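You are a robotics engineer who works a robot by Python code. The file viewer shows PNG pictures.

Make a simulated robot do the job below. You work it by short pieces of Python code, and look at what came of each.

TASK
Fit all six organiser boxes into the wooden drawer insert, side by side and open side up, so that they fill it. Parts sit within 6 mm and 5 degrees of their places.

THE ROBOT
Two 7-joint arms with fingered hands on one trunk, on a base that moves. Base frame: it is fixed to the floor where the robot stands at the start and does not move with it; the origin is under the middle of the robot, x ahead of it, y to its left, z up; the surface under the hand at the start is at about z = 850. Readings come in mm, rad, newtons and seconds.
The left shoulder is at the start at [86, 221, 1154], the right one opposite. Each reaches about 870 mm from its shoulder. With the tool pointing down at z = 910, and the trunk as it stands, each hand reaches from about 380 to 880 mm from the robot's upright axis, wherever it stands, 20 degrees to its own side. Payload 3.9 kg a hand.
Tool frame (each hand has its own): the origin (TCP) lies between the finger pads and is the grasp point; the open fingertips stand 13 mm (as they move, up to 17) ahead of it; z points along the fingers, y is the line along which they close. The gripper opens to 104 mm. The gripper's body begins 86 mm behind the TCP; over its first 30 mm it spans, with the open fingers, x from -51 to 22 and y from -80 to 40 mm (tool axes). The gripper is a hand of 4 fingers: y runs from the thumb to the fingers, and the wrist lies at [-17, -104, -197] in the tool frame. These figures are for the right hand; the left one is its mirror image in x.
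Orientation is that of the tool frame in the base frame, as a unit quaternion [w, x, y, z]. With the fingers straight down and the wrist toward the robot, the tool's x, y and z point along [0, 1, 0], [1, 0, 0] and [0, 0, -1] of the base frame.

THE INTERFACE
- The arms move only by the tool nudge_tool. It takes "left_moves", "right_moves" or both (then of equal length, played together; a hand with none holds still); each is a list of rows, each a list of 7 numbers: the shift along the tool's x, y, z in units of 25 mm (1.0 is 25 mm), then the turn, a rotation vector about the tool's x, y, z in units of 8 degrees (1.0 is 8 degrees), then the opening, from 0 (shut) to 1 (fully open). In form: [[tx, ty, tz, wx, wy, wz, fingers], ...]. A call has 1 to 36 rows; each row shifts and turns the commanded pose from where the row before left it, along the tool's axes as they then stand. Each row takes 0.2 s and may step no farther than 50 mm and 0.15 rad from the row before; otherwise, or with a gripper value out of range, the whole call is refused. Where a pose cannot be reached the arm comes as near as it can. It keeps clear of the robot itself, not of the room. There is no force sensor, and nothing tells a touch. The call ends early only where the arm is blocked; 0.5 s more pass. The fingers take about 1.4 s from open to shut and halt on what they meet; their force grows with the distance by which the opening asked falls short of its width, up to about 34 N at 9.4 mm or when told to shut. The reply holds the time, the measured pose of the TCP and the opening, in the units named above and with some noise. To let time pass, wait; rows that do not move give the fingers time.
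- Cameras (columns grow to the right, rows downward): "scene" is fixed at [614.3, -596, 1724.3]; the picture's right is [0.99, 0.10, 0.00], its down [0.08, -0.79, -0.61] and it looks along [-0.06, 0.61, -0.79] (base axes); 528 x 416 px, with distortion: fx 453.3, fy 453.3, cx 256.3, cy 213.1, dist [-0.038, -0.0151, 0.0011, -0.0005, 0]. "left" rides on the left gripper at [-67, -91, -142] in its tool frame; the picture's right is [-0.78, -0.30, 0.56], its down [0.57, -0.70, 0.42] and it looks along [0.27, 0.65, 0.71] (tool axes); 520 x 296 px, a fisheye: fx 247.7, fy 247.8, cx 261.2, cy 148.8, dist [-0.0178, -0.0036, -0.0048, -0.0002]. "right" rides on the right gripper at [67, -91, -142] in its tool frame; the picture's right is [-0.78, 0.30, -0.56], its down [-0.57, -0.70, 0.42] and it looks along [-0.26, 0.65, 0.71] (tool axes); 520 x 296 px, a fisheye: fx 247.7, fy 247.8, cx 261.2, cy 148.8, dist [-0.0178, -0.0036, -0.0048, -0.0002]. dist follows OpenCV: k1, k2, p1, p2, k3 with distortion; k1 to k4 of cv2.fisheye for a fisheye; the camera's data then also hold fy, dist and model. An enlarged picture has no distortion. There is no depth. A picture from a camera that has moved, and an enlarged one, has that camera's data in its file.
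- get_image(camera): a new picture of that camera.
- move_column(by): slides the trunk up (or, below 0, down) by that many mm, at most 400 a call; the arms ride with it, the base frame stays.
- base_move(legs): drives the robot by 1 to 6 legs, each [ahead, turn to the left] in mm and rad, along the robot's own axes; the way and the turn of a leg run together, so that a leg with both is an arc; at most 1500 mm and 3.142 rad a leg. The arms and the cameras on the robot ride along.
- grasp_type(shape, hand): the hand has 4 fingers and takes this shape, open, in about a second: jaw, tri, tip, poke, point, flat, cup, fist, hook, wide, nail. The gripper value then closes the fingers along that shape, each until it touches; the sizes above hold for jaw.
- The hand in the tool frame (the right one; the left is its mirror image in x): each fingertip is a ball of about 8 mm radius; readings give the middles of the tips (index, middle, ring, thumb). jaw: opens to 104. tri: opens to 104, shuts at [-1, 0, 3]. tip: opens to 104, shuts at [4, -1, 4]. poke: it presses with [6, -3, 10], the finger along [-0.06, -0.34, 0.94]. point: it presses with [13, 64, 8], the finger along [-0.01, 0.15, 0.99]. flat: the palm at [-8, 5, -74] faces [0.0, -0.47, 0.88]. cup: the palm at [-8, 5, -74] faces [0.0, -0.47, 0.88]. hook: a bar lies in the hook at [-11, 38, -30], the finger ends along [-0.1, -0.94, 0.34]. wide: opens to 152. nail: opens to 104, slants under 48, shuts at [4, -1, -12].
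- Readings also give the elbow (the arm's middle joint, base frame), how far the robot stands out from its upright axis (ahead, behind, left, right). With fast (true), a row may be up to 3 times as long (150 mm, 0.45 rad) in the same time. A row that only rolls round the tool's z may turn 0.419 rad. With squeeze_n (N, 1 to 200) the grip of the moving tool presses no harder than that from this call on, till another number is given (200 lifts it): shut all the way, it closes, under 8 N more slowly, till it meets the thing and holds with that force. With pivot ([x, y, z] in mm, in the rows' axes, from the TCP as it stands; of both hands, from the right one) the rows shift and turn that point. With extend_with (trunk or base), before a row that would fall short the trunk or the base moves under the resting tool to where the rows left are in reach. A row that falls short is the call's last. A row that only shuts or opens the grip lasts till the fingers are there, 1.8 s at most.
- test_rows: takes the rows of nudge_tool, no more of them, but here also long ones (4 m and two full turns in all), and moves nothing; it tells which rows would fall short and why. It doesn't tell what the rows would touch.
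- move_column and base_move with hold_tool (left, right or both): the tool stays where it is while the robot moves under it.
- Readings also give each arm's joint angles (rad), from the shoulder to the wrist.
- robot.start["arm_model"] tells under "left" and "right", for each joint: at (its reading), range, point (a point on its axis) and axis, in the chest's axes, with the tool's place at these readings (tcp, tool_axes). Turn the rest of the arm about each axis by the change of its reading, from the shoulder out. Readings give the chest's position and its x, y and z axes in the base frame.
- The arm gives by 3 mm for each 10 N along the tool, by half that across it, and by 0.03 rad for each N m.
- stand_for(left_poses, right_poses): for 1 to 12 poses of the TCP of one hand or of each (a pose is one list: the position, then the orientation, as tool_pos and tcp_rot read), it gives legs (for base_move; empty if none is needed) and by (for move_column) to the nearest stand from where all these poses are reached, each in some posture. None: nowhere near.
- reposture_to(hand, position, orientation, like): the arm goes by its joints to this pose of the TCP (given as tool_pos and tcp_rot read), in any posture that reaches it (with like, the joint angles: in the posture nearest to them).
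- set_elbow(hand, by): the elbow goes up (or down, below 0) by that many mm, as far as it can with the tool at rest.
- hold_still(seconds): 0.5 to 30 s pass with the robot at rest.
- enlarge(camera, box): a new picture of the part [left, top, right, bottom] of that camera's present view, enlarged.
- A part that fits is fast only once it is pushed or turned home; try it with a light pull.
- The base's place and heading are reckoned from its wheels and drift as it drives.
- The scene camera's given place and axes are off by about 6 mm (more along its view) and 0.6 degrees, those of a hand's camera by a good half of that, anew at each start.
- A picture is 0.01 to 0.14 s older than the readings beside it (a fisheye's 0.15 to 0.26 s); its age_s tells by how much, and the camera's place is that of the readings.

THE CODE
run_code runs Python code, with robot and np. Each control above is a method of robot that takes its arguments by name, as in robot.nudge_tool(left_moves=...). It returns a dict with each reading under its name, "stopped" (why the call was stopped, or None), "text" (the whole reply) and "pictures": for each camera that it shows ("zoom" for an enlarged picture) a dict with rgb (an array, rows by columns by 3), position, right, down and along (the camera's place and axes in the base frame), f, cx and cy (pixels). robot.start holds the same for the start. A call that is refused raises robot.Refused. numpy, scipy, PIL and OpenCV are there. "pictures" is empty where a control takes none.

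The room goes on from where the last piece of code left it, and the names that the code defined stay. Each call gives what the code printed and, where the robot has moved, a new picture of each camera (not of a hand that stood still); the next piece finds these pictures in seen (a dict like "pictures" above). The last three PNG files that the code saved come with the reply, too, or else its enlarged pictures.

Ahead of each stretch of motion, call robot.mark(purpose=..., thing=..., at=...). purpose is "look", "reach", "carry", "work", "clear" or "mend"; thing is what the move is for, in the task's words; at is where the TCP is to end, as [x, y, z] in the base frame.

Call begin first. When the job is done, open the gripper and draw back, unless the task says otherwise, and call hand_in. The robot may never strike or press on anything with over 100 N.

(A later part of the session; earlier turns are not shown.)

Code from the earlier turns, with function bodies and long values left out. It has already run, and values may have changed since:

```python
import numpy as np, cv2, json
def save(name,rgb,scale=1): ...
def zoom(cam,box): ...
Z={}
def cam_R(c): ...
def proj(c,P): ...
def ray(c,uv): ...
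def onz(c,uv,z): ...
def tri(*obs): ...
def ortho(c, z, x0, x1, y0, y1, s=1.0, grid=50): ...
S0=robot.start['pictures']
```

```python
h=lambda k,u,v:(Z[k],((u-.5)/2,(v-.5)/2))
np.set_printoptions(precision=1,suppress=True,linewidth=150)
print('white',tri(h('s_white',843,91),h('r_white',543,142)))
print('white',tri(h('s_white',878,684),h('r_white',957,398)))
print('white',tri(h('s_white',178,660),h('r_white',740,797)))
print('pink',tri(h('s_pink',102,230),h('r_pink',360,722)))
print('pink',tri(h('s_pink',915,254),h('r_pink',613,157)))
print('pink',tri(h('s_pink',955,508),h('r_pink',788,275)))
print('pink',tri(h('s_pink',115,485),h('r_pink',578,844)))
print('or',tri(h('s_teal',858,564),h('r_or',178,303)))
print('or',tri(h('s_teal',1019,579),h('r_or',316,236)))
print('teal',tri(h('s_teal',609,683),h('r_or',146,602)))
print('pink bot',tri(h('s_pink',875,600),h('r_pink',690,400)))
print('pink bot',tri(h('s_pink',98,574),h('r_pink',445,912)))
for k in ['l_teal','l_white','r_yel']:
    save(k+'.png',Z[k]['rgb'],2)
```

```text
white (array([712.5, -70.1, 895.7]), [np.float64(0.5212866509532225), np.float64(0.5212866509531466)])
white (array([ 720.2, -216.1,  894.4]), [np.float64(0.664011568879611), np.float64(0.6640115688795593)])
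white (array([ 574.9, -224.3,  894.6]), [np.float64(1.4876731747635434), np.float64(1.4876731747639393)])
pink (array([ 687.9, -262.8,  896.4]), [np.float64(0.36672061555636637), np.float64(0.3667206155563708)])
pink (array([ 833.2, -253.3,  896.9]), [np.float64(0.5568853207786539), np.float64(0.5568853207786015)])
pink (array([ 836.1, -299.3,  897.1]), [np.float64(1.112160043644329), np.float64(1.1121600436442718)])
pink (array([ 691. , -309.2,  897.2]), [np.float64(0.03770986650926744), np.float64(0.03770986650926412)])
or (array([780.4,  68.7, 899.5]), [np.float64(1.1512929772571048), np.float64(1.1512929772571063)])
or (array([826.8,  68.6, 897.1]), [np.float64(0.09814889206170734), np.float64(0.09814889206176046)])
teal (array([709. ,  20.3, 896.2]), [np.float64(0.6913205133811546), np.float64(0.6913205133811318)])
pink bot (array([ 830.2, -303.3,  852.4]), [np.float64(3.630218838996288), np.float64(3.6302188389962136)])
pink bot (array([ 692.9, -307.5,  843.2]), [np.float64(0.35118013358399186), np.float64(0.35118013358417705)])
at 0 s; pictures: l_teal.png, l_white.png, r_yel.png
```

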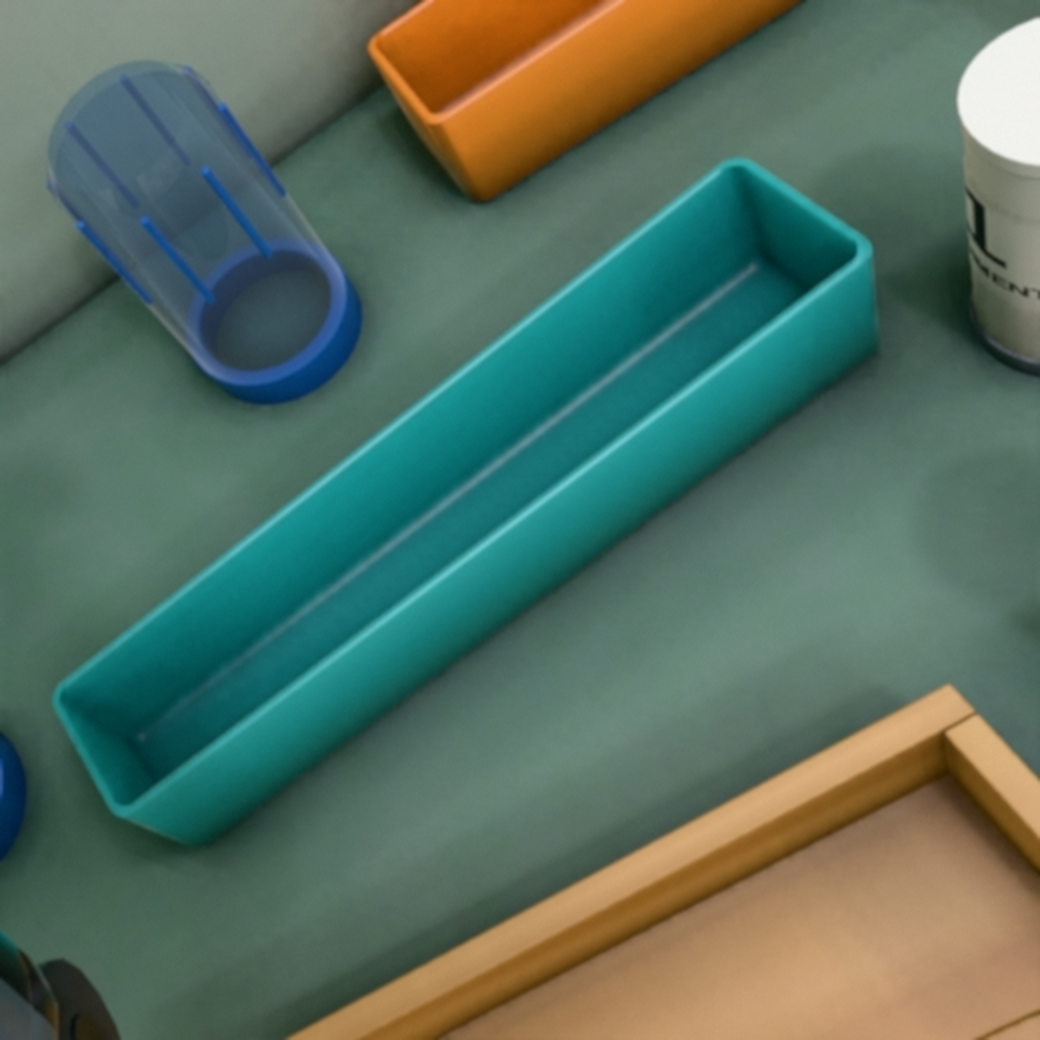

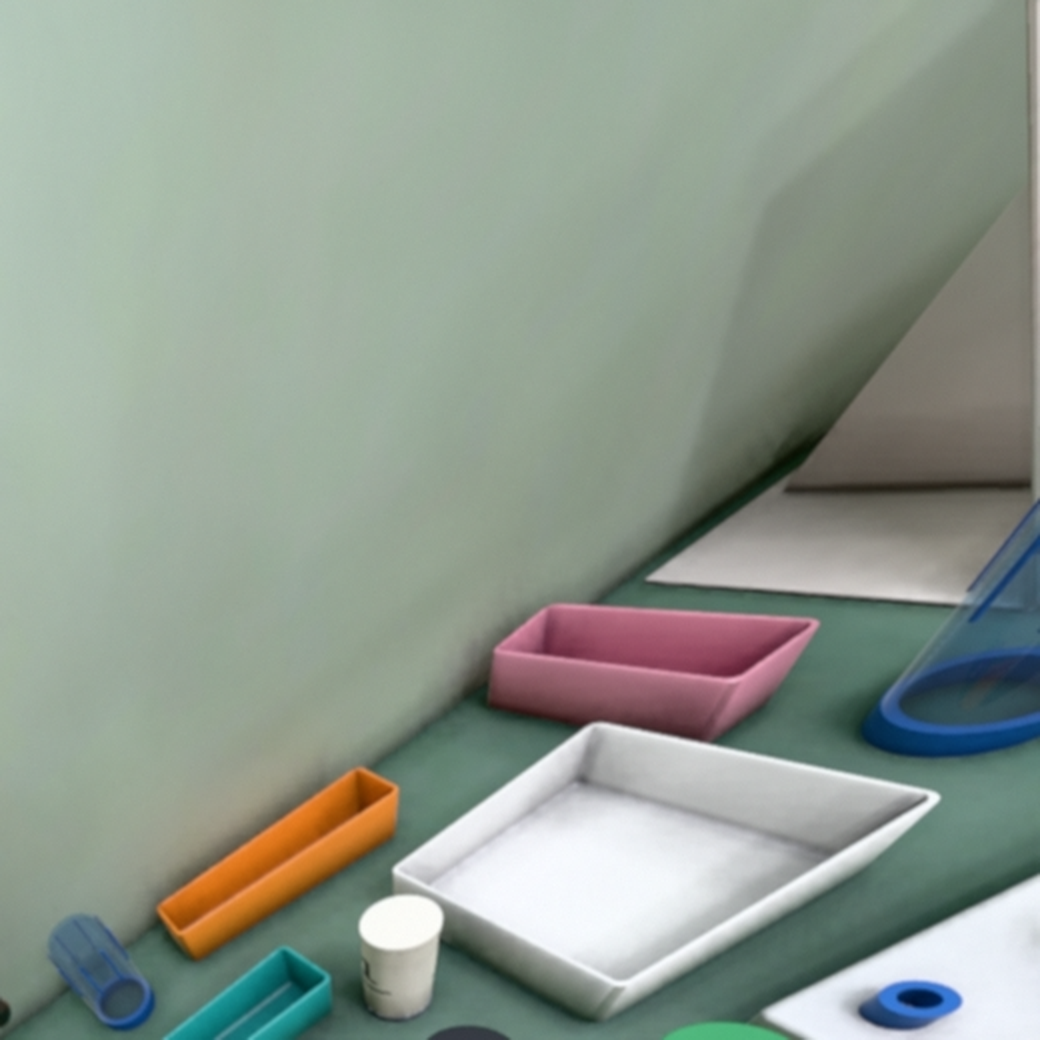

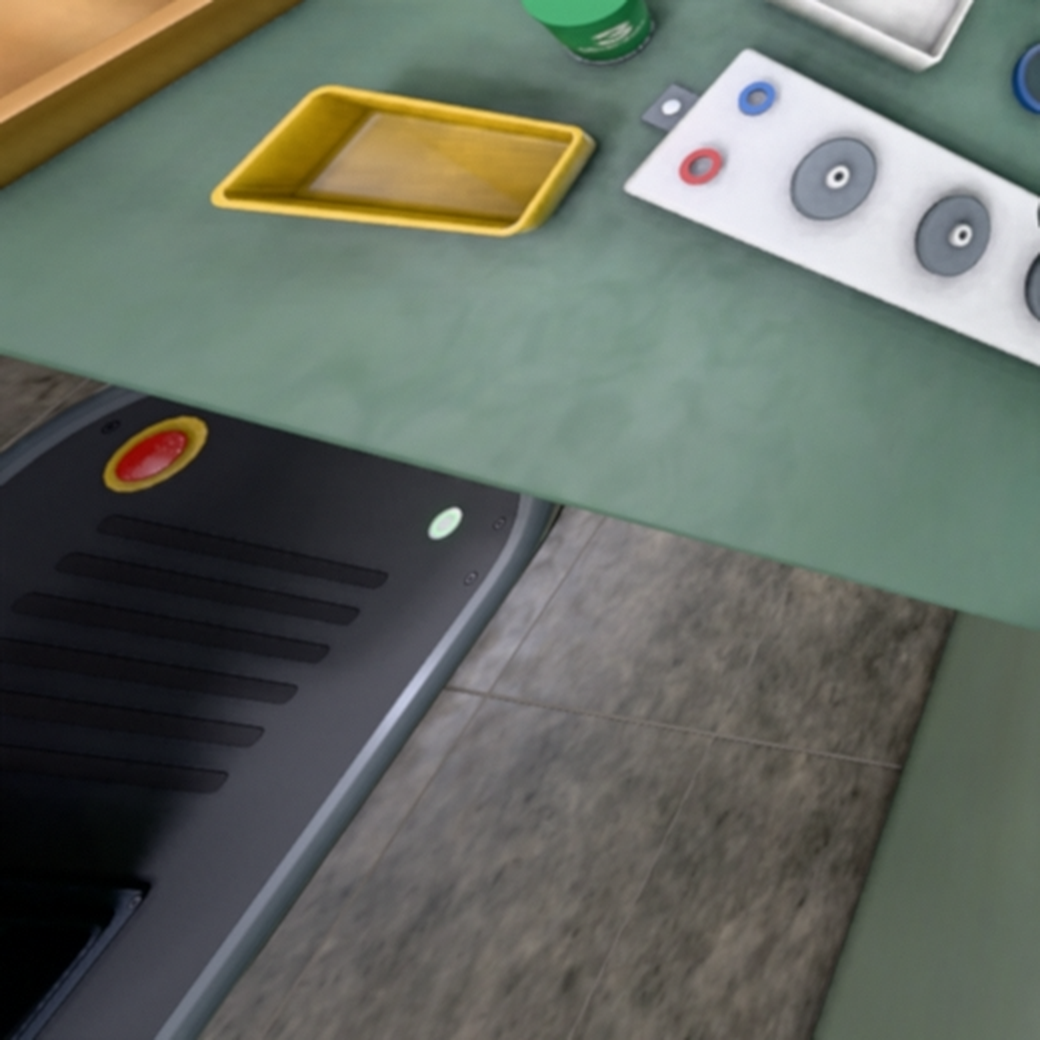

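```python
lib=r'''
import numpy as np, cv2
from scipy.spatial.transform import Rotation as Rot
from scipy.spatial import ConvexHull
from scipy.optimize import least_squares
from scipy.ndimage import map_coordinates, gaussian_filter
def corr(c,d):
    # d: shift (3, mm) and turn (3, deg) in the camera's axes
    R=cam_R(c); u,s,vt=np.linalg.svd(R); R=u@vt
    c2=dict(c); c2['position']=np.array(c['position'])+np.array(d[:3])@R
    R2=Rot.from_rotvec(np.radians(d[3:6])).as_matrix().T@R
    c2['right'],c2['down'],c2['along']=R2
    return c2
def rrect(L,W,r,n=5):
    pts=[]
    for i,(sx,sy) in enumerate([(1,1),(-1,1),(-1,-1),(1,-1)]):
        for a in np.linspace(0,np.pi/2,n)+i*np.pi/2:
            pts.append([sx*(L/2-r)+r*np.cos(a),sy*(W/2-r)+r*np.sin(a)])
    return np.array(pts)
def rz(deg):
    a=np.radians(deg); return np.array([[np.cos(a),-np.sin(a),0],[np.sin(a),np.cos(a),0],[0,0,1]])
NC={'teal':(5,1),'orange':(4,1),'pink':(3,1),'yellow':(2,1),'purple':(2,2),'white':(3,3)}
def box_local(P,name):
    n,m=NC[name]; L=n*P['cell']-P['gap']; W=m*P['cell']-P['gap']
    t=rrect(L,W,P['rc']); b=rrect(L-2*P['tap'],W-2*P['tap'],P['rc'])
    return np.vstack([np.c_[t,np.full(len(t),P['h'])],np.c_[b,np.full(len(b),P['zb'])]])
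def box_verts(P,key):
    name=key.split('@')[0]
    V=box_local(P,name)
    R=rz(P[key+'.a'])
    if key+'.rx' in P: R=R@Rot.from_rotvec(np.radians([P[key+'.rx'],P[key+'.ry'],0])).as_matrix()
    z=P.get(key+'.z',P['zt']+(P['ft'] if key.endswith('@in') or '@in' in key else 0))
    return V@R.T+[P[key+'.x'],P[key+'.y'],z]
def ins_verts(P,key='ins'):
    A=P['iA']/2; B=P['iB']/2; t=P['it']; H=P['ih']; f=P['ft']; nx=P['nx']; n0=P['n0']; n1=P['n1']
    top_in=[(-A,-B),(A,-B),(A,n0),(nx,n0),(nx,n1),(A,n1),(A,B),(-A,B)]
    top_out=[(-A-t,-B-t),(A+t,-B-t),(A+t,n0+t),(nx+t,n0+t),(nx+t,n1-t),(A+t,n1-t),(A+t,B+t),(-A-t,B+t)]
    V=[(x,y,H) for x,y in top_in]+[(x,y,H) for x,y in top_out]+[(x,y,f) for x,y in top_in]+[(x,y,0) for x,y in top_out]
    return np.array(V,float)@rz(P[key+'.a']).T+[P[key+'.x'],P[key+'.y'],P['zt']]
def verts(P,key):
    return ins_verts(P,key) if key.startswith('ins') else box_verts(P,key)
def edges_for(P,key,c,mode=None):
    V=verts(P,key)
    if key.startswith('ins'):
        E=[]
        for i in range(8):
            j=(i+1)%8
            d=V[j]-V[i]; n=np.array([-d[1],d[0],0])  # inward
            vis_in=n@(c['position']-V[i])>0
            E.append((i,j))
            E.append((8+i,8+j))
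            if vis_in and mode!='top' and i not in (2,3,4): E.append((16+i,16+j))
            if (-n)@(c['position']-V[8+i])>0 and mode!='top' and i not in (2,3,4): E.append((24+i,24+j))
        return E
    if mode=='top':
        return [(i,(i+1)%20) for i in range(20)]
    uv=proj(c,V); hv=ConvexHull(uv).vertices
    E=[(hv[i],hv[(i+1)%len(hv)]) for i in range(len(hv))]
    if mode=='siltop': E=[e for e in E if e[0]<20 and e[1]<20]
    return E
def lab(c):
    if '_lab' not in c:
        L=cv2.cvtColor(c['rgb'].astype(np.float32)/255,cv2.COLOR_RGB2Lab)
        c['_lab']=np.stack([gaussian_filter(L[...,i],0.8) for i in range(3)],-1)
    return c['_lab']
def measure(P,im,key,rng,mode=None,step=6,minq=1.2):
    c=camc(P,im); V=verts(P,key); L=lab(im); H,W=L.shape[:2]; out=[]
    for i,j in edges_for(P,key,c,mode):
        if min((V[i]-c['position'])@c['along'],(V[j]-c['position'])@c['along'])<5: continue
        a,b=proj(c,[V[i],V[j]]); ln=np.linalg.norm(b-a); n=min(int(ln/step),120)
        if n<1: continue
        ts=(np.arange(n)+.5)/n
        X=V[i]+ts[:,None]*(V[j]-V[i]); p=proj(c,X); p2=proj(c,X+0.01*(V[j]-V[i]))
        d=p2-p; d/=np.linalg.norm(d,axis=1,keepdims=True); nn=np.c_[d[:,1],-d[:,0]]
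        dep=(X-c['position'])@c['along']
        for k in range(n):
            r=max(rng*c['f']/dep[k],1.5)
            if not(r+2<p[k,0]<W-r-3 and r+2<p[k,1]<H-r-3): continue
            if 'mask' in im and im['mask'][int(p[k,1]),int(p[k,0])]: continue
            s=np.arange(-r-.5,r+.51,.25)
            pr=0
            for o in (-1.5,0,1.5):
                q=p[k]+o*d[k]+s[:,None]*nn[k]
                pr=pr+np.stack([map_coordinates(L[...,ch],[q[:,1],q[:,0]],order=1) for ch in range(3)],1)/3
            g=np.linalg.norm(pr[4:]-pr[:-4],axis=1); ss=s[2:-2]
            gw=g*np.exp(-.5*(ss/r)**2)
            m=gw.argmax()
            while 0<m<len(g)-1 and max(g[m-1],g[m+1])>g[m]: m+= 1 if g[m+1]>g[m-1] else -1
            if m==0 or m==len(g)-1 or g[m]<minq: continue
            lo=m; hi=m
            while lo>0 and g[lo-1]>0.7*g[m] and g[lo-1]<=g[lo]: lo-=1
            while hi<len(g)-1 and g[hi+1]>0.7*g[m] and g[hi+1]<=g[hi]: hi+=1
            w=g[lo:hi+1]-0.7*g[m]; e=(ss[lo:hi+1]*w).sum()/w.sum()
            out.append((i,j,ts[k],*(p[k]+e*nn[k]),*nn[k],dep[k]/c['f']))
    return np.array(out).reshape(-1,8)
def camc(P,im):
    d=np.array([P[im['cam']+'.%d'%i] for i in range(6)])
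    g=im.get('grp')
    if g and g+'.0' in P: d=d+np.array([P[g+'.%d'%i] for i in range(6)])
    return corr(im,d)
def resid(P,im,key,M,c=None):
    c=c or camc(P,im); V=verts(P,key); i=M[:,0].astype(int); j=M[:,1].astype(int)
    X=V[i]+M[:,2:3]*(V[j]-V[i]); p=proj(c,X)
    return ((p-M[:,3:5])*M[:,5:7]).sum(1)
def fit(P,obs,free,prior,rngs=(6,3,1.5),extra=None,verbose=True,sig=0.7):
    P=dict(P)
    for rng in rngs:
        Ms=[measure(P,o[0],o[1],rng,o[2] if len(o)>2 else None) for o in obs]
        def f(x,split=False):
            Q=dict(P); Q.update(zip(free,x)); r=[]; cc={}
            for o,M in zip(obs,Ms):
                if len(M)==0: r.append(np.zeros(0)); continue
                if id(o[0]) not in cc: cc[id(o[0])]=camc(Q,o[0])
                e=resid(Q,o[0],o[1],M,cc[id(o[0])])
                if split: r.append(e*M[:,7]); continue
                s=sig*max(1,rng/2)
                e=np.sign(e)*np.sqrt(np.log1p((e/s)**2))
                r.append(e*0.35)
            if split: return r
            r.append(np.array([(Q[k]-prior[k][0])/prior[k][1] for k in free if k in prior]))
            if extra: r.append(extra(Q))
            return np.concatenate(r)
        s=least_squares(f,[P[k] for k in free],x_scale=1.0,max_nfev=25,diff_step=None)
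        P.update(zip(free,s.x))
    if verbose:
        for o,r in zip(obs,f(s.x,True)):
            if len(r): print(o[0].get('name'),o[1],len(r),'med|r| %.2f mm'%np.median(abs(r)))
    try: sd=dict(zip(free,np.sqrt(np.diag(np.linalg.inv(s.jac.T@s.jac)))))
    except Exception: sd={}
    return P,sd
def overlay(P,im,keys,scale=2,mode=None):
    c=camc(P,im); o=cv2.resize(im['rgb'],None,fx=scale,fy=scale,interpolation=cv2.INTER_CUBIC)
    for key in keys:
        V=verts(P,key); E=edges_for(P,key,c,mode)
        if not key.startswith('ins'): E=E+edges_for(P,key,c,'top')
        for i,j in E:
            X=V[i]+np.linspace(0,1,12)[:,None]*(V[j]-V[i])
            if ((X-c['position'])@c['along']).min()<5: continue
            p=((proj(c,X)+.5)*scale-.5)*16
            cv2.polylines(o,[np.clip(p,-1e6,1e6).astype(np.int32)],False,(255,0,0),1,cv2.LINE_AA,4)
    return o
'''
exec(lib)
for k in Z:
    Z[k]['cam']={'s':'scene','l':'left','r':'right'}[k[0]]; Z[k]['name']=k
P={'cell':50,'gap':2,'rc':5,'tap':0.5,'h':52,'zb':0.5,'zt':845,'ft':4,
   'iA':201,'iB':351,'it':8,'ih':50,'nx':50,'n0':25,'n1':75}
for cam in ['scene','left','right']:
    for i in range(6): P[cam+'.%d'%i]=0
def setb(key,x,y,a): P[key+'.x'],P[key+'.y'],P[key+'.a']=x,y,a
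setb('white',643.5,-147,3); setb('pink',762,-281,3.7); setb('orange',799,-29,88); setb('teal',673,142,95); setb('yellow',427,-40,104);
print(onz(Z['s_pur'],np.array([[432,93],[746,197],[608,397],[285,278]])/2,897))
print(onz(Z['s_ins_top'],np.array([[122,106],[904,154],[654,410],[637,540],[861,553]])/2,895))
print(onz(Z['s_ins_top'],np.array([[160,228],[861,273],[691,264],[636,643]])/2,849))
print(onz(Z['l_teal'],np.array([[948,684],[944,729]])/2,895))
print(onz(Z['l1'],np.array([[417,314],[53,387],[18,189],[208,88]]),895))
print(onz(Z['r_yel'],np.array([[213,202],[322,87],[580,128],[517,234]])/2,897))
```

```text
[[688.9 517.8 897. ]
 [776.2 480.2 897. ]
 [737.6 392.2 897. ]
 [650.3 432.5 897. ]]
[[351.9 423.4 895. ]
 [566.8 424.9 895. ]
 [510.1 316.5 895. ]
 [511.  268.2 895. ]
 [567.6 269.2 895. ]]
[[357.4 428.  849. ]
 [556.  429.  849. ]
 [508.3 427.9 849. ]
 [509.2 277.8 849. ]]
[[575.1  74.1 895. ]
 [567.6  81.  895. ]]
[[362.9  74.7 895. ]
 [364.3 434.  895. ]
 [576.7 430.1 895. ]
 [574.7  73.3 895. ]]
[[389.2   1.  897. ]
 [434.1  12.1 897. ]
 [457.  -79.3 897. ]
 [411.2 -93.  897. ]]
at 0 s; pictures: none, as the robot has not moved
```

```python
setb('purple',713,455.5,-24); setb('yellow',423,-40,104); setb('ins',462,249,0.2)
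P.update(cell=49.5,gap=1.5,iA=199,iB=346,it=7.5,nx=49,n0=19,n1=68,ih=50)
Z['s_ins_all']=zoom('scene',[175,95,300,215]); Z['s_ins_all'].update(cam='scene',name='s_ins_all')
Z['l_ins']=zoom('left',[280,170,480,296]); Z['l_ins'].update(cam='left',name='l_ins')
Z['r_ins']=zoom('right',[0,70,90,215]); Z['r_ins'].update(cam='right',name='r_ins')
obs=[(Z['s_white'],'white'),(Z['r_white'],'white'),(Z['l_white'],'white'),
     (Z['s_pink'],'pink'),(Z['r_pink'],'pink'),(Z['l_white'],'pink'),
     (Z['s_or'],'orange'),(Z['r_or'],'orange'),(Z['l_or'],'orange'),
     (Z['s_teal'],'teal'),(Z['l_teal'],'teal'),(Z['r_teal'],'teal'),
     (Z['s_yel'],'yellow'),(Z['r_yel'],'yellow'),(Z['l1'],'yellow'),
     (Z['s_pur'],'purple')]
prior={}
for cam,(a,b) in {'scene':(5,.5),'left':(2.5,.3),'right':(2.5,.3)}.items():
    for i in range(6): prior[cam+'.%d'%i]=(0,a if i<3 else b)
camk=list(prior)
boxk=[n+'.'+s for n in NC for s in 'xya']
import time; t0=time.time()
P1,sd=fit(P,obs,camk+boxk+['cell','gap','h','zt','tap'],prior,rngs=(9,6,3,1.5))
print(time.time()-t0)
print({k:(round(P1[k],2),round(sd.get(k,0),2)) for k in sd})
save('a.png',overlay(P1,Z['s_white'],['white'])); save('b.png',overlay(P1,Z['l1'],['yellow','ins','teal'])); save('c.png',overlay(P1,Z['s_ins_top'],['ins']))
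```

```text
s_white white 202 med|r| 0.04 mm
r_white white 169 med|r| 0.13 mm
l_white white 83 med|r| 0.45 mm
s_pink pink 178 med|r| 0.04 mm
r_pink pink 147 med|r| 0.11 mm
l_white pink 56 med|r| 0.37 mm
s_or orange 134 med|r| 0.09 mm
r_or orange 165 med|r| 0.04 mm
l_or orange 161 med|r| 0.10 mm
s_teal teal 114 med|r| 0.21 mm
l_teal teal 171 med|r| 0.14 mm
r_teal teal 69 med|r| 0.46 mm
s_yel yellow 75 med|r| 0.15 mm
r_yel yellow 64 med|r| 0.20 mm
l1 yellow 50 med|r| 0.28 mm
s_pur purple 96 med|r| 0.07 mm
29.62318706512451
{'scene.0': (np.float64(2.99), np.float64(2.71)), 'scene.1': (np.float64(0.13), np.float64(2.4)), 'scene.2': (np.float64(1.9), np.float64(4.2)), 'scene.3': (np.float64(0.29), np.float64(0.09)), 'scene.4': (np.float64(0.25), np.float64(0.14)), 'scene.5': (np.float64(0.57), np.float64(0.16)), 'left.0': (np.float64(-1.21), np.float64(1.92)), 'left.1': (np.float64(2.49), np.float64(2.05)), 'left.2': (np.float64(-3.74), np.float64(1.86)), 'left.3': (np.float64(0.33), np.float64(0.13)), 'left.4': (np.float64(-0.14), np.float64(0.13)), 'left.5': (np.float64(0.16), np.float64(0.13)), 'right.0': (np.float64(1.19), np.float64(1.78)), 'right.1': (np.float64(-0.39), np.float64(1.84)), 'right.2': (np.float64(3.81), np.float64(1.71)), 'right.3': (np.float64(0.42), np.float64(0.14)), 'right.4': (np.float64(-0.14), np.float64(0.12)), 'right.5': (np.float64(0.31), np.float64(0.14)), 'teal.x': (np.float64(680.43), np.float64(2.3)), 'teal.y': (np.float64(143.06), np.float64(2.33)), 'teal.a': (np.float64(95.32), np.float64(0.2)), 'orange.x': (np.float64(804.98), np.float64(2.74)), 'orange.y': (np.float64(-26.01), np.float64(2.04)), 'orange.a': (np.float64(86.81), np.float64(0.19)), 'pink.x': (np.float64(765.07), np.float64(2.61)), 'pink.y': (np.float64(-278.33), np.float64(2.27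)), 'pink.a': (np.float64(3.45), np.float64(0.2)), 'yellow.x': (np.float64(428.52), np.float64(1.82)), 'yellow.y': (np.float64(-38.39), np.float64(1.78)), 'yellow.a': (np.float64(103.19), np.float64(0.28)), 'purple.x': (np.float64(724.7), np.float64(2.94)), 'purple.y': (np.float64(462.19), np.float64(4.03)), 'purple.a': (np.float64(-24.33), np.float64(0.38)), 'white.x': (np.float64(647.6), np.float64(2.08)), 'white.y': (np.float64(-143.97), np.float64(1.83)), 'white.a': (np.float64(2.68), np.float64(0.2)), 'cell': (np.float64(50.09), np.float64(0.32)), 'gap': (np.float64(1.24), np.float64(0.21)), 'h': (np.float64(50.11), np.float64(0.41)), 'zt': (np.float64(848.72), np.float64(3.57)), 'tap': (np.float64(1.5), np.float64(0.14))}
at 0 s; pictures: a.png, b.png, c.png
```

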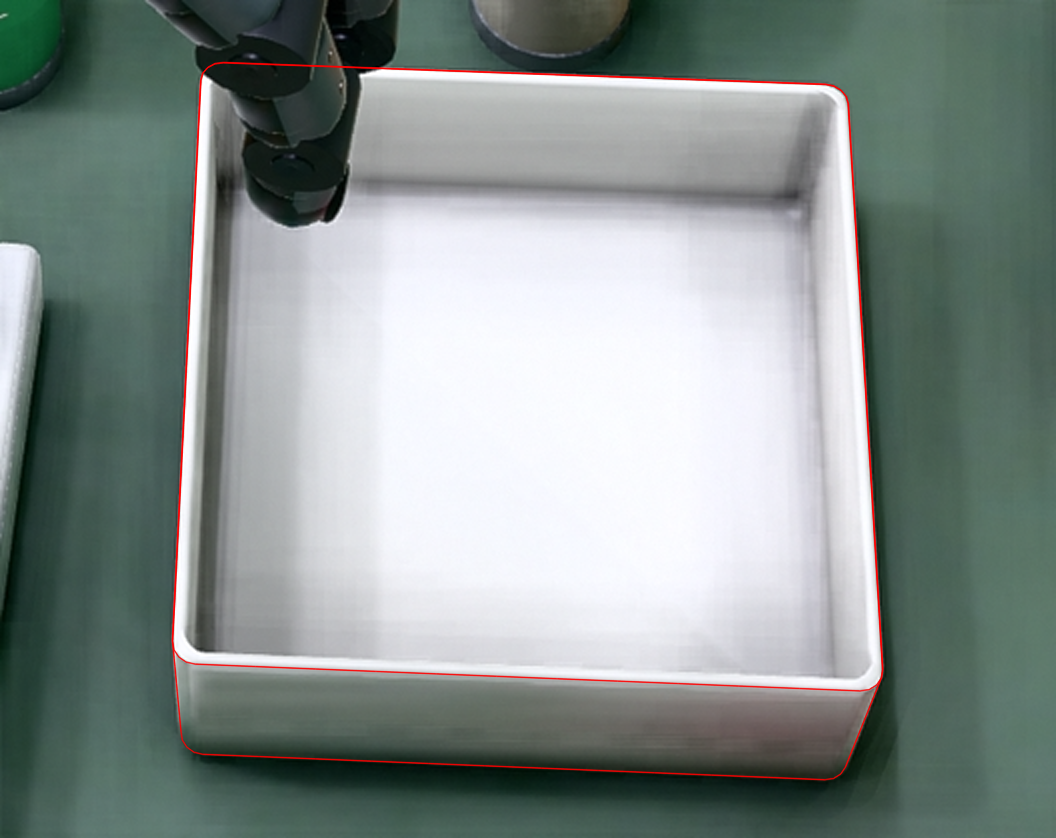

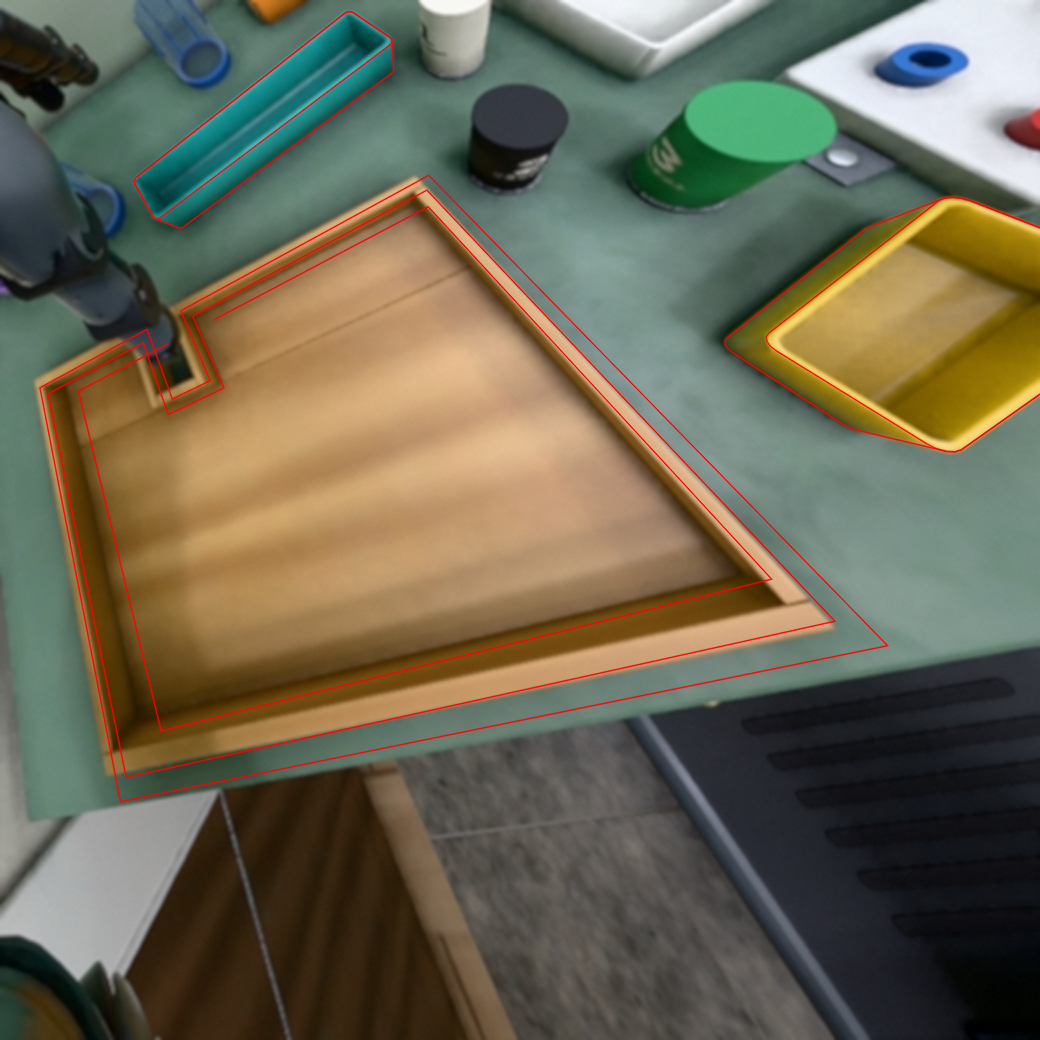

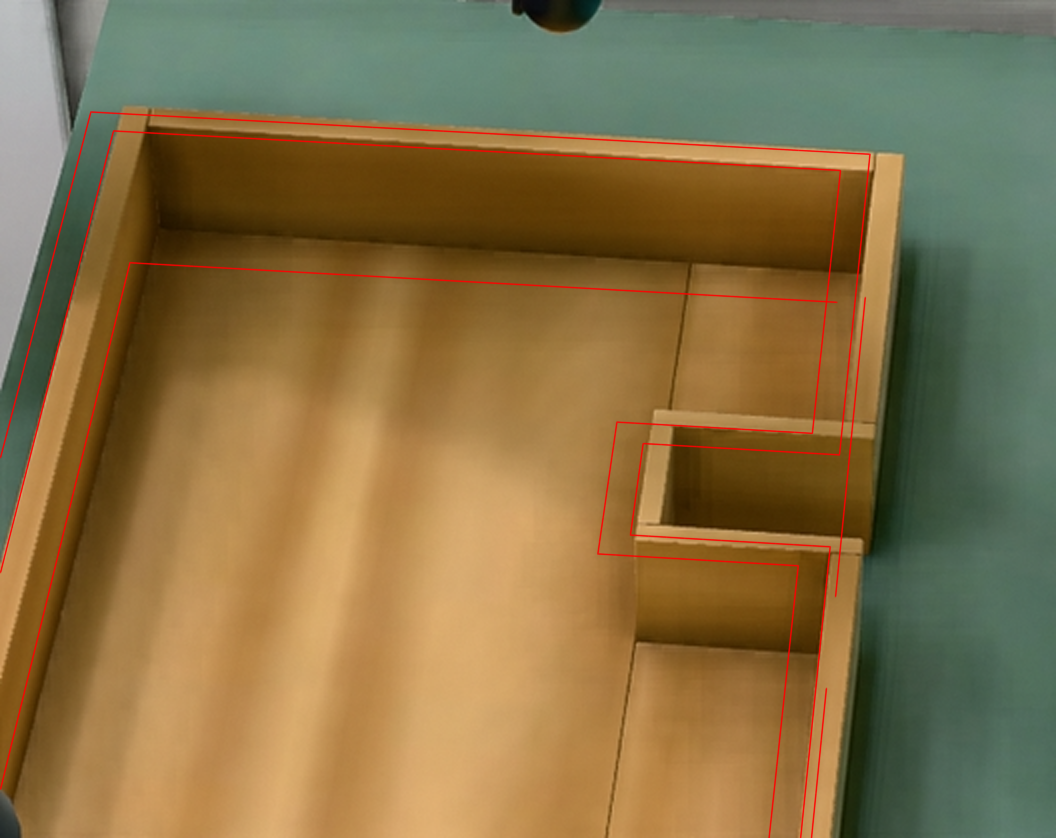

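```python
pts=[('s_ins_top',15,(122,106)),('s_ins_top',14,(904,154)),('s_ins_top',7,(148,125)),('s_ins_top',6,(872,170)),('s_ins_top',23,(160,228)),('s_ins_top',22,(861,273)),
     ('s_ins_top',4,(654,410)),('s_ins_top',3,(637,540)),('s_ins_top',19,(636,643)),('s_ins_top',2,(829,552)),('s_ins_top',5,(848,421)),
     ('l1',8,(835,628)),('l1',0,(784,604)),('l1',15,(106,774)),('l1',14,(35,380)),('l1',9,(416,177)),('l_teal',9,(948,684)),('l_teal',1,(944,730)),('l_teal',17,(948,776))]
fr=['ins.x','ins.y','ins.a','iA','iB','it','ih','ft','nx','n0','n1']
def f(x):
    Q=dict(P1); Q.update(zip(fr,x)); V=ins_verts(Q)
    return np.concatenate([proj(camc(Q,Z[k]),V[i])[0]-(np.array(uv)-.5)/2 for k,i,uv in pts])
s=least_squares(f,[P1[k] for k in fr]); print(dict(zip(fr,s.x.round(2))),s.fun.reshape(-1,2).T)
P1.update(zip(fr,s.x))
obs_ins=[(Z[k],'ins') for k in ['s_ins_top','s_ins_all','l1','l2','l_teal','l_ins','r_ins','s_teal']]
P2,sd=fit(P1,obs+obs_ins,camk+boxk+['cell','gap','h','zt','tap']+fr,prior,rngs=(2.5,1.5))
show=lambda P,sd: print(', '.join('%s %.2f(%.2f)'%(k,P[k],sd[k]) for k in sd))
show(P2,sd)
save('b.png',overlay(P2,Z['l1'],['yellow','ins','teal'])); save('c.png',overlay(P2,Z['s_ins_top'],['ins'])); save('a.png',overlay(P2,Z['s_pur'],['purple']))
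```

```text
{'ins.x': np.float64(467.78), 'ins.y': np.float64(258.89), 'ins.a': np.float64(-0.3), 'iA': np.float64(200.38), 'iB': np.float64(351.96), 'it': np.float64(7.94), 'ih': np.float64(40.97), 'ft': np.float64(4.73), 'nx': np.float64(50.94), 'n0': np.float64(24.77), 'n1': np.float64(74.14)} [[ 1.4 -0.7  0.1 -0.2  0.2  3.6  0.4 -0.9  0.5 -0.5 -2.5  0.5  0.7 -0.  -0.5 -0.4  0.4 -1.2  0.2]
 [ 0.2 -0.5  0.7 -0.1  0.9  0.1 -0.3 -0.  -0.4  0.3  0.1 -0.2 -0.2  1.4  0.9 -0.2  0.1  1.3 -1.4]]
s_white white 201 med|r| 0.04 mm
r_white white 169 med|r| 0.13 mm
l_white white 83 med|r| 0.48 mm
s_pink pink 178 med|r| 0.07 mm
r_pink pink 147 med|r| 0.10 mm
l_white pink 56 med|r| 0.28 mm
s_or orange 135 med|r| 0.08 mm
r_or orange 165 med|r| 0.04 mm
l_or orange 160 med|r| 0.10 mm
s_teal teal 114 med|r| 0.21 mm
l_teal teal 171 med|r| 0.17 mm
r_teal teal 69 med|r| 0.50 mm
s_yel yellow 75 med|r| 0.16 mm
r_yel yellow 64 med|r| 0.29 mm
l1 yellow 50 med|r| 0.43 mm
s_pur purple 96 med|r| 0.06 mm
s_ins_top ins 524 med|r| 0.12 mm
s_ins_all ins 431 med|r| 0.14 mm
l1 ins 480 med|r| 0.29 mm
l2 ins 300 med|r| 0.23 mm
l_teal ins 194 med|r| 0.08 mm
l_ins ins 480 med|r| 0.23 mm
r_ins ins 117 med|r| 0.52 mm
s_teal ins 147 med|r| 0.16 mm
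scene.0 1.98(2.52), scene.1 -0.96(2.21), scene.2 1.28(4.18), scene.3 0.22(0.05), scene.4 0.34(0.12), scene.5 0.54(0.15), left.0 -1.16(1.88), left.1 2.29(2.03), left.2 -3.68(1.86), left.3 0.30(0.11), left.4 -0.22(0.10), left.5 0.17(0.13), right.0 1.03(1.77), right.1 -0.37(1.80), right.2 4.08(1.70), right.3 0.46(0.13), right.4 -0.13(0.11), right.5 0.34(0.13), teal.x 681.26(2.23), teal.y 143.65(2.29), teal.a 95.31(0.19), orange.x 806.03(2.65), orange.y -25.59(2.02), orange.a 86.80(0.19), pink.x 765.97(2.54), pink.y -278.29(2.26), pink.a 3.45(0.19), yellow.x 428.96(1.78), yellow.y -38.17(1.75), yellow.a 103.16(0.29), purple.x 725.77(2.84), purple.y 462.70(3.92), purple.a -24.30(0.38), white.x 648.28(2.02), white.y -143.76(1.82), white.a 2.67(0.20), cell 50.18(0.31), gap 1.23(0.20), h 50.19(0.40), zt 847.89(3.49), tap 1.52(0.14), ins.x 468.30(2.03), ins.y 259.36(2.71), ins.a -0.34(0.18), iA 201.87(1.25), iB 353.24(2.23), it 7.83(0.08), ih 40.40(0.57), ft 3.45(0.56), nx 50.68(0.39), n0 25.30(0.34), n1 75.19(0.58)
at 0 s; pictures: b.png, c.png, a.png
```

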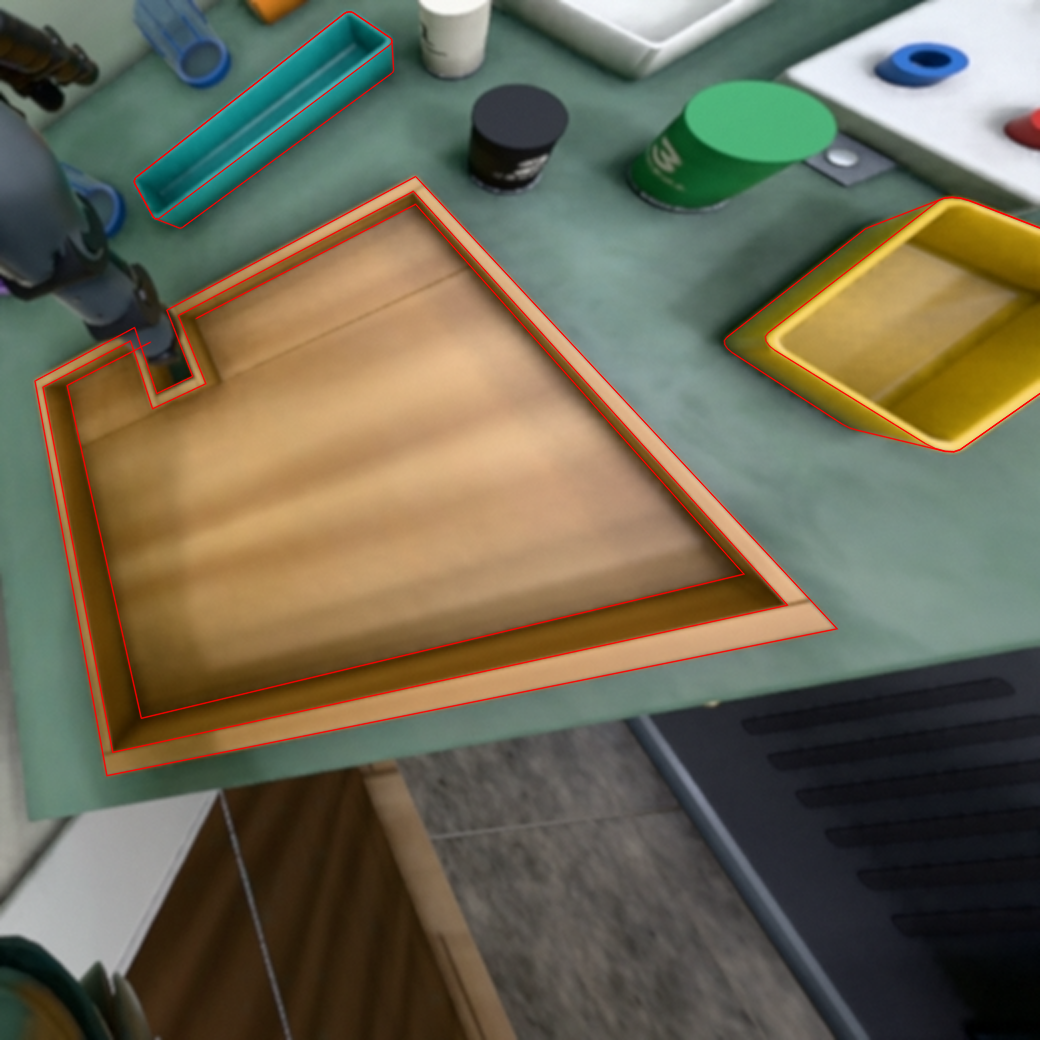

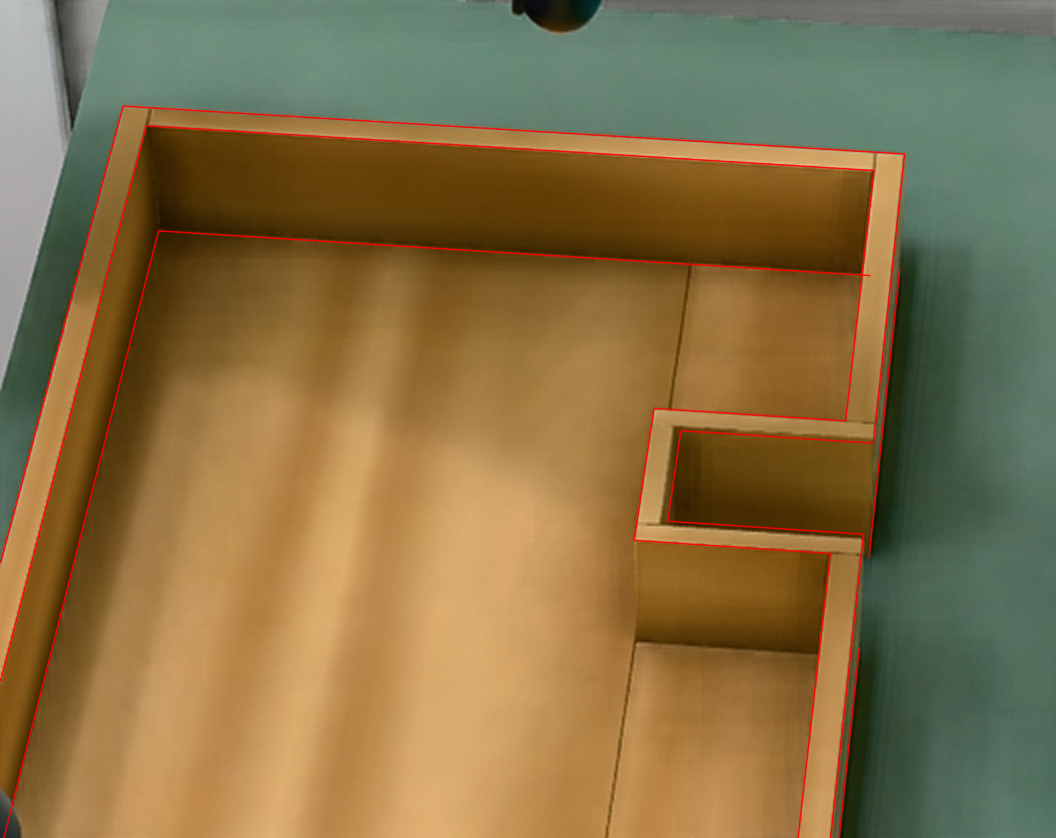

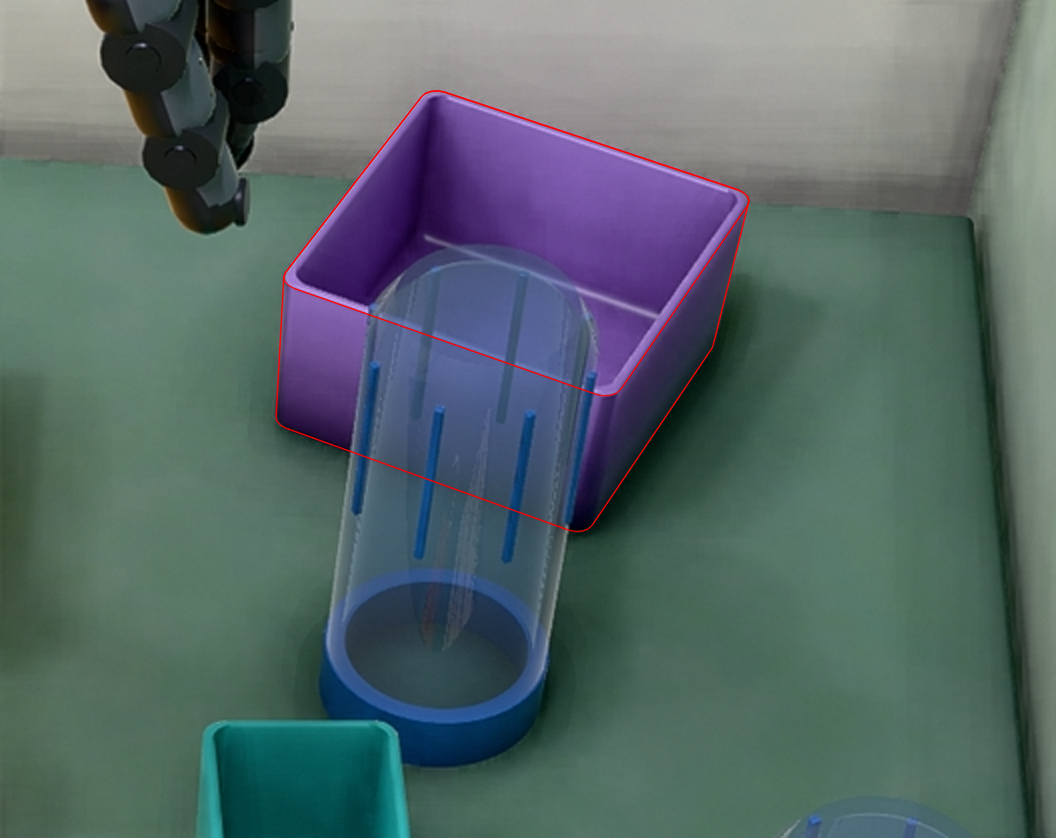

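```python
P=P2
Z['s_lh']=zoom('scene',[195,0,325,110]); Z['s_rh']=zoom('scene',[135,140,300,285])
for k in ['s_lh','s_rh']: Z[k].update(cam='scene',name=k)
def q2R(q): return Rot.from_quat([q[1],q[2],q[3],q[0]]).as_matrix()
def R2q(R):
    q=Rot.from_matrix(R).as_quat(); return [float(q[3]),float(q[0]),float(q[1]),float(q[2])]
def toolview(im,st,hand,x=0,s=4):
    c=camc(P,im); R=q2R(st[hand+'_tcp_rot']); p=np.array(st[hand+'_tool_pos'])
    ys=np.arange(-160,110,1/s); zs=np.arange(-210,30,1/s); Y,Zz=np.meshgrid(ys,zs)
    X=np.stack([np.full(Y.size,x),Y.ravel(),Zz.ravel()],1)@R.T+p
    uv=proj(c,X).astype(np.float32); o=cv2.remap(im['rgb'],uv[:,0].reshape(Y.shape),uv[:,1].reshape(Y.shape),cv2.INTER_CUBIC)
    for y in range(-160,110,20): cv2.line(o,(int((y+160)*s),0),(int((y+160)*s),o.shape[0]),(200,200,200),1); cv2.putText(o,str(y),(int((y+160)*s)+2,12),0,.4,(255,255,0),1)
    for z in range(-200,30,20): cv2.line(o,(0,int((z+210)*s)),(o.shape[1],int((z+210)*s)),(200,200,200),1); cv2.putText(o,str(z),(2,int((z+210)*s)-2),0,.4,(255,255,0),1)
    for t in st[hand+'_fingertips']:
        X=R@np.array(t)+p; d=X-c['position']; o0=R.T@(c['position']-p); dl=R.T@d; q=o0+dl*(x-o0[0])/dl[0]
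        cv2.circle(o,(int((q[1]+160)*s),int((q[2]+210)*s)),8*s,(255,0,0),1)
    return o
save('a.png',toolview(Z['s_lh'],robot.start,'left',-12)); save('b.png',Z['s_lh']['rgb'],2); save('c.png',Z['s_rh']['rgb'],2)
```

```text
at 0 s; pictures: a.png, b.png, c.png
```

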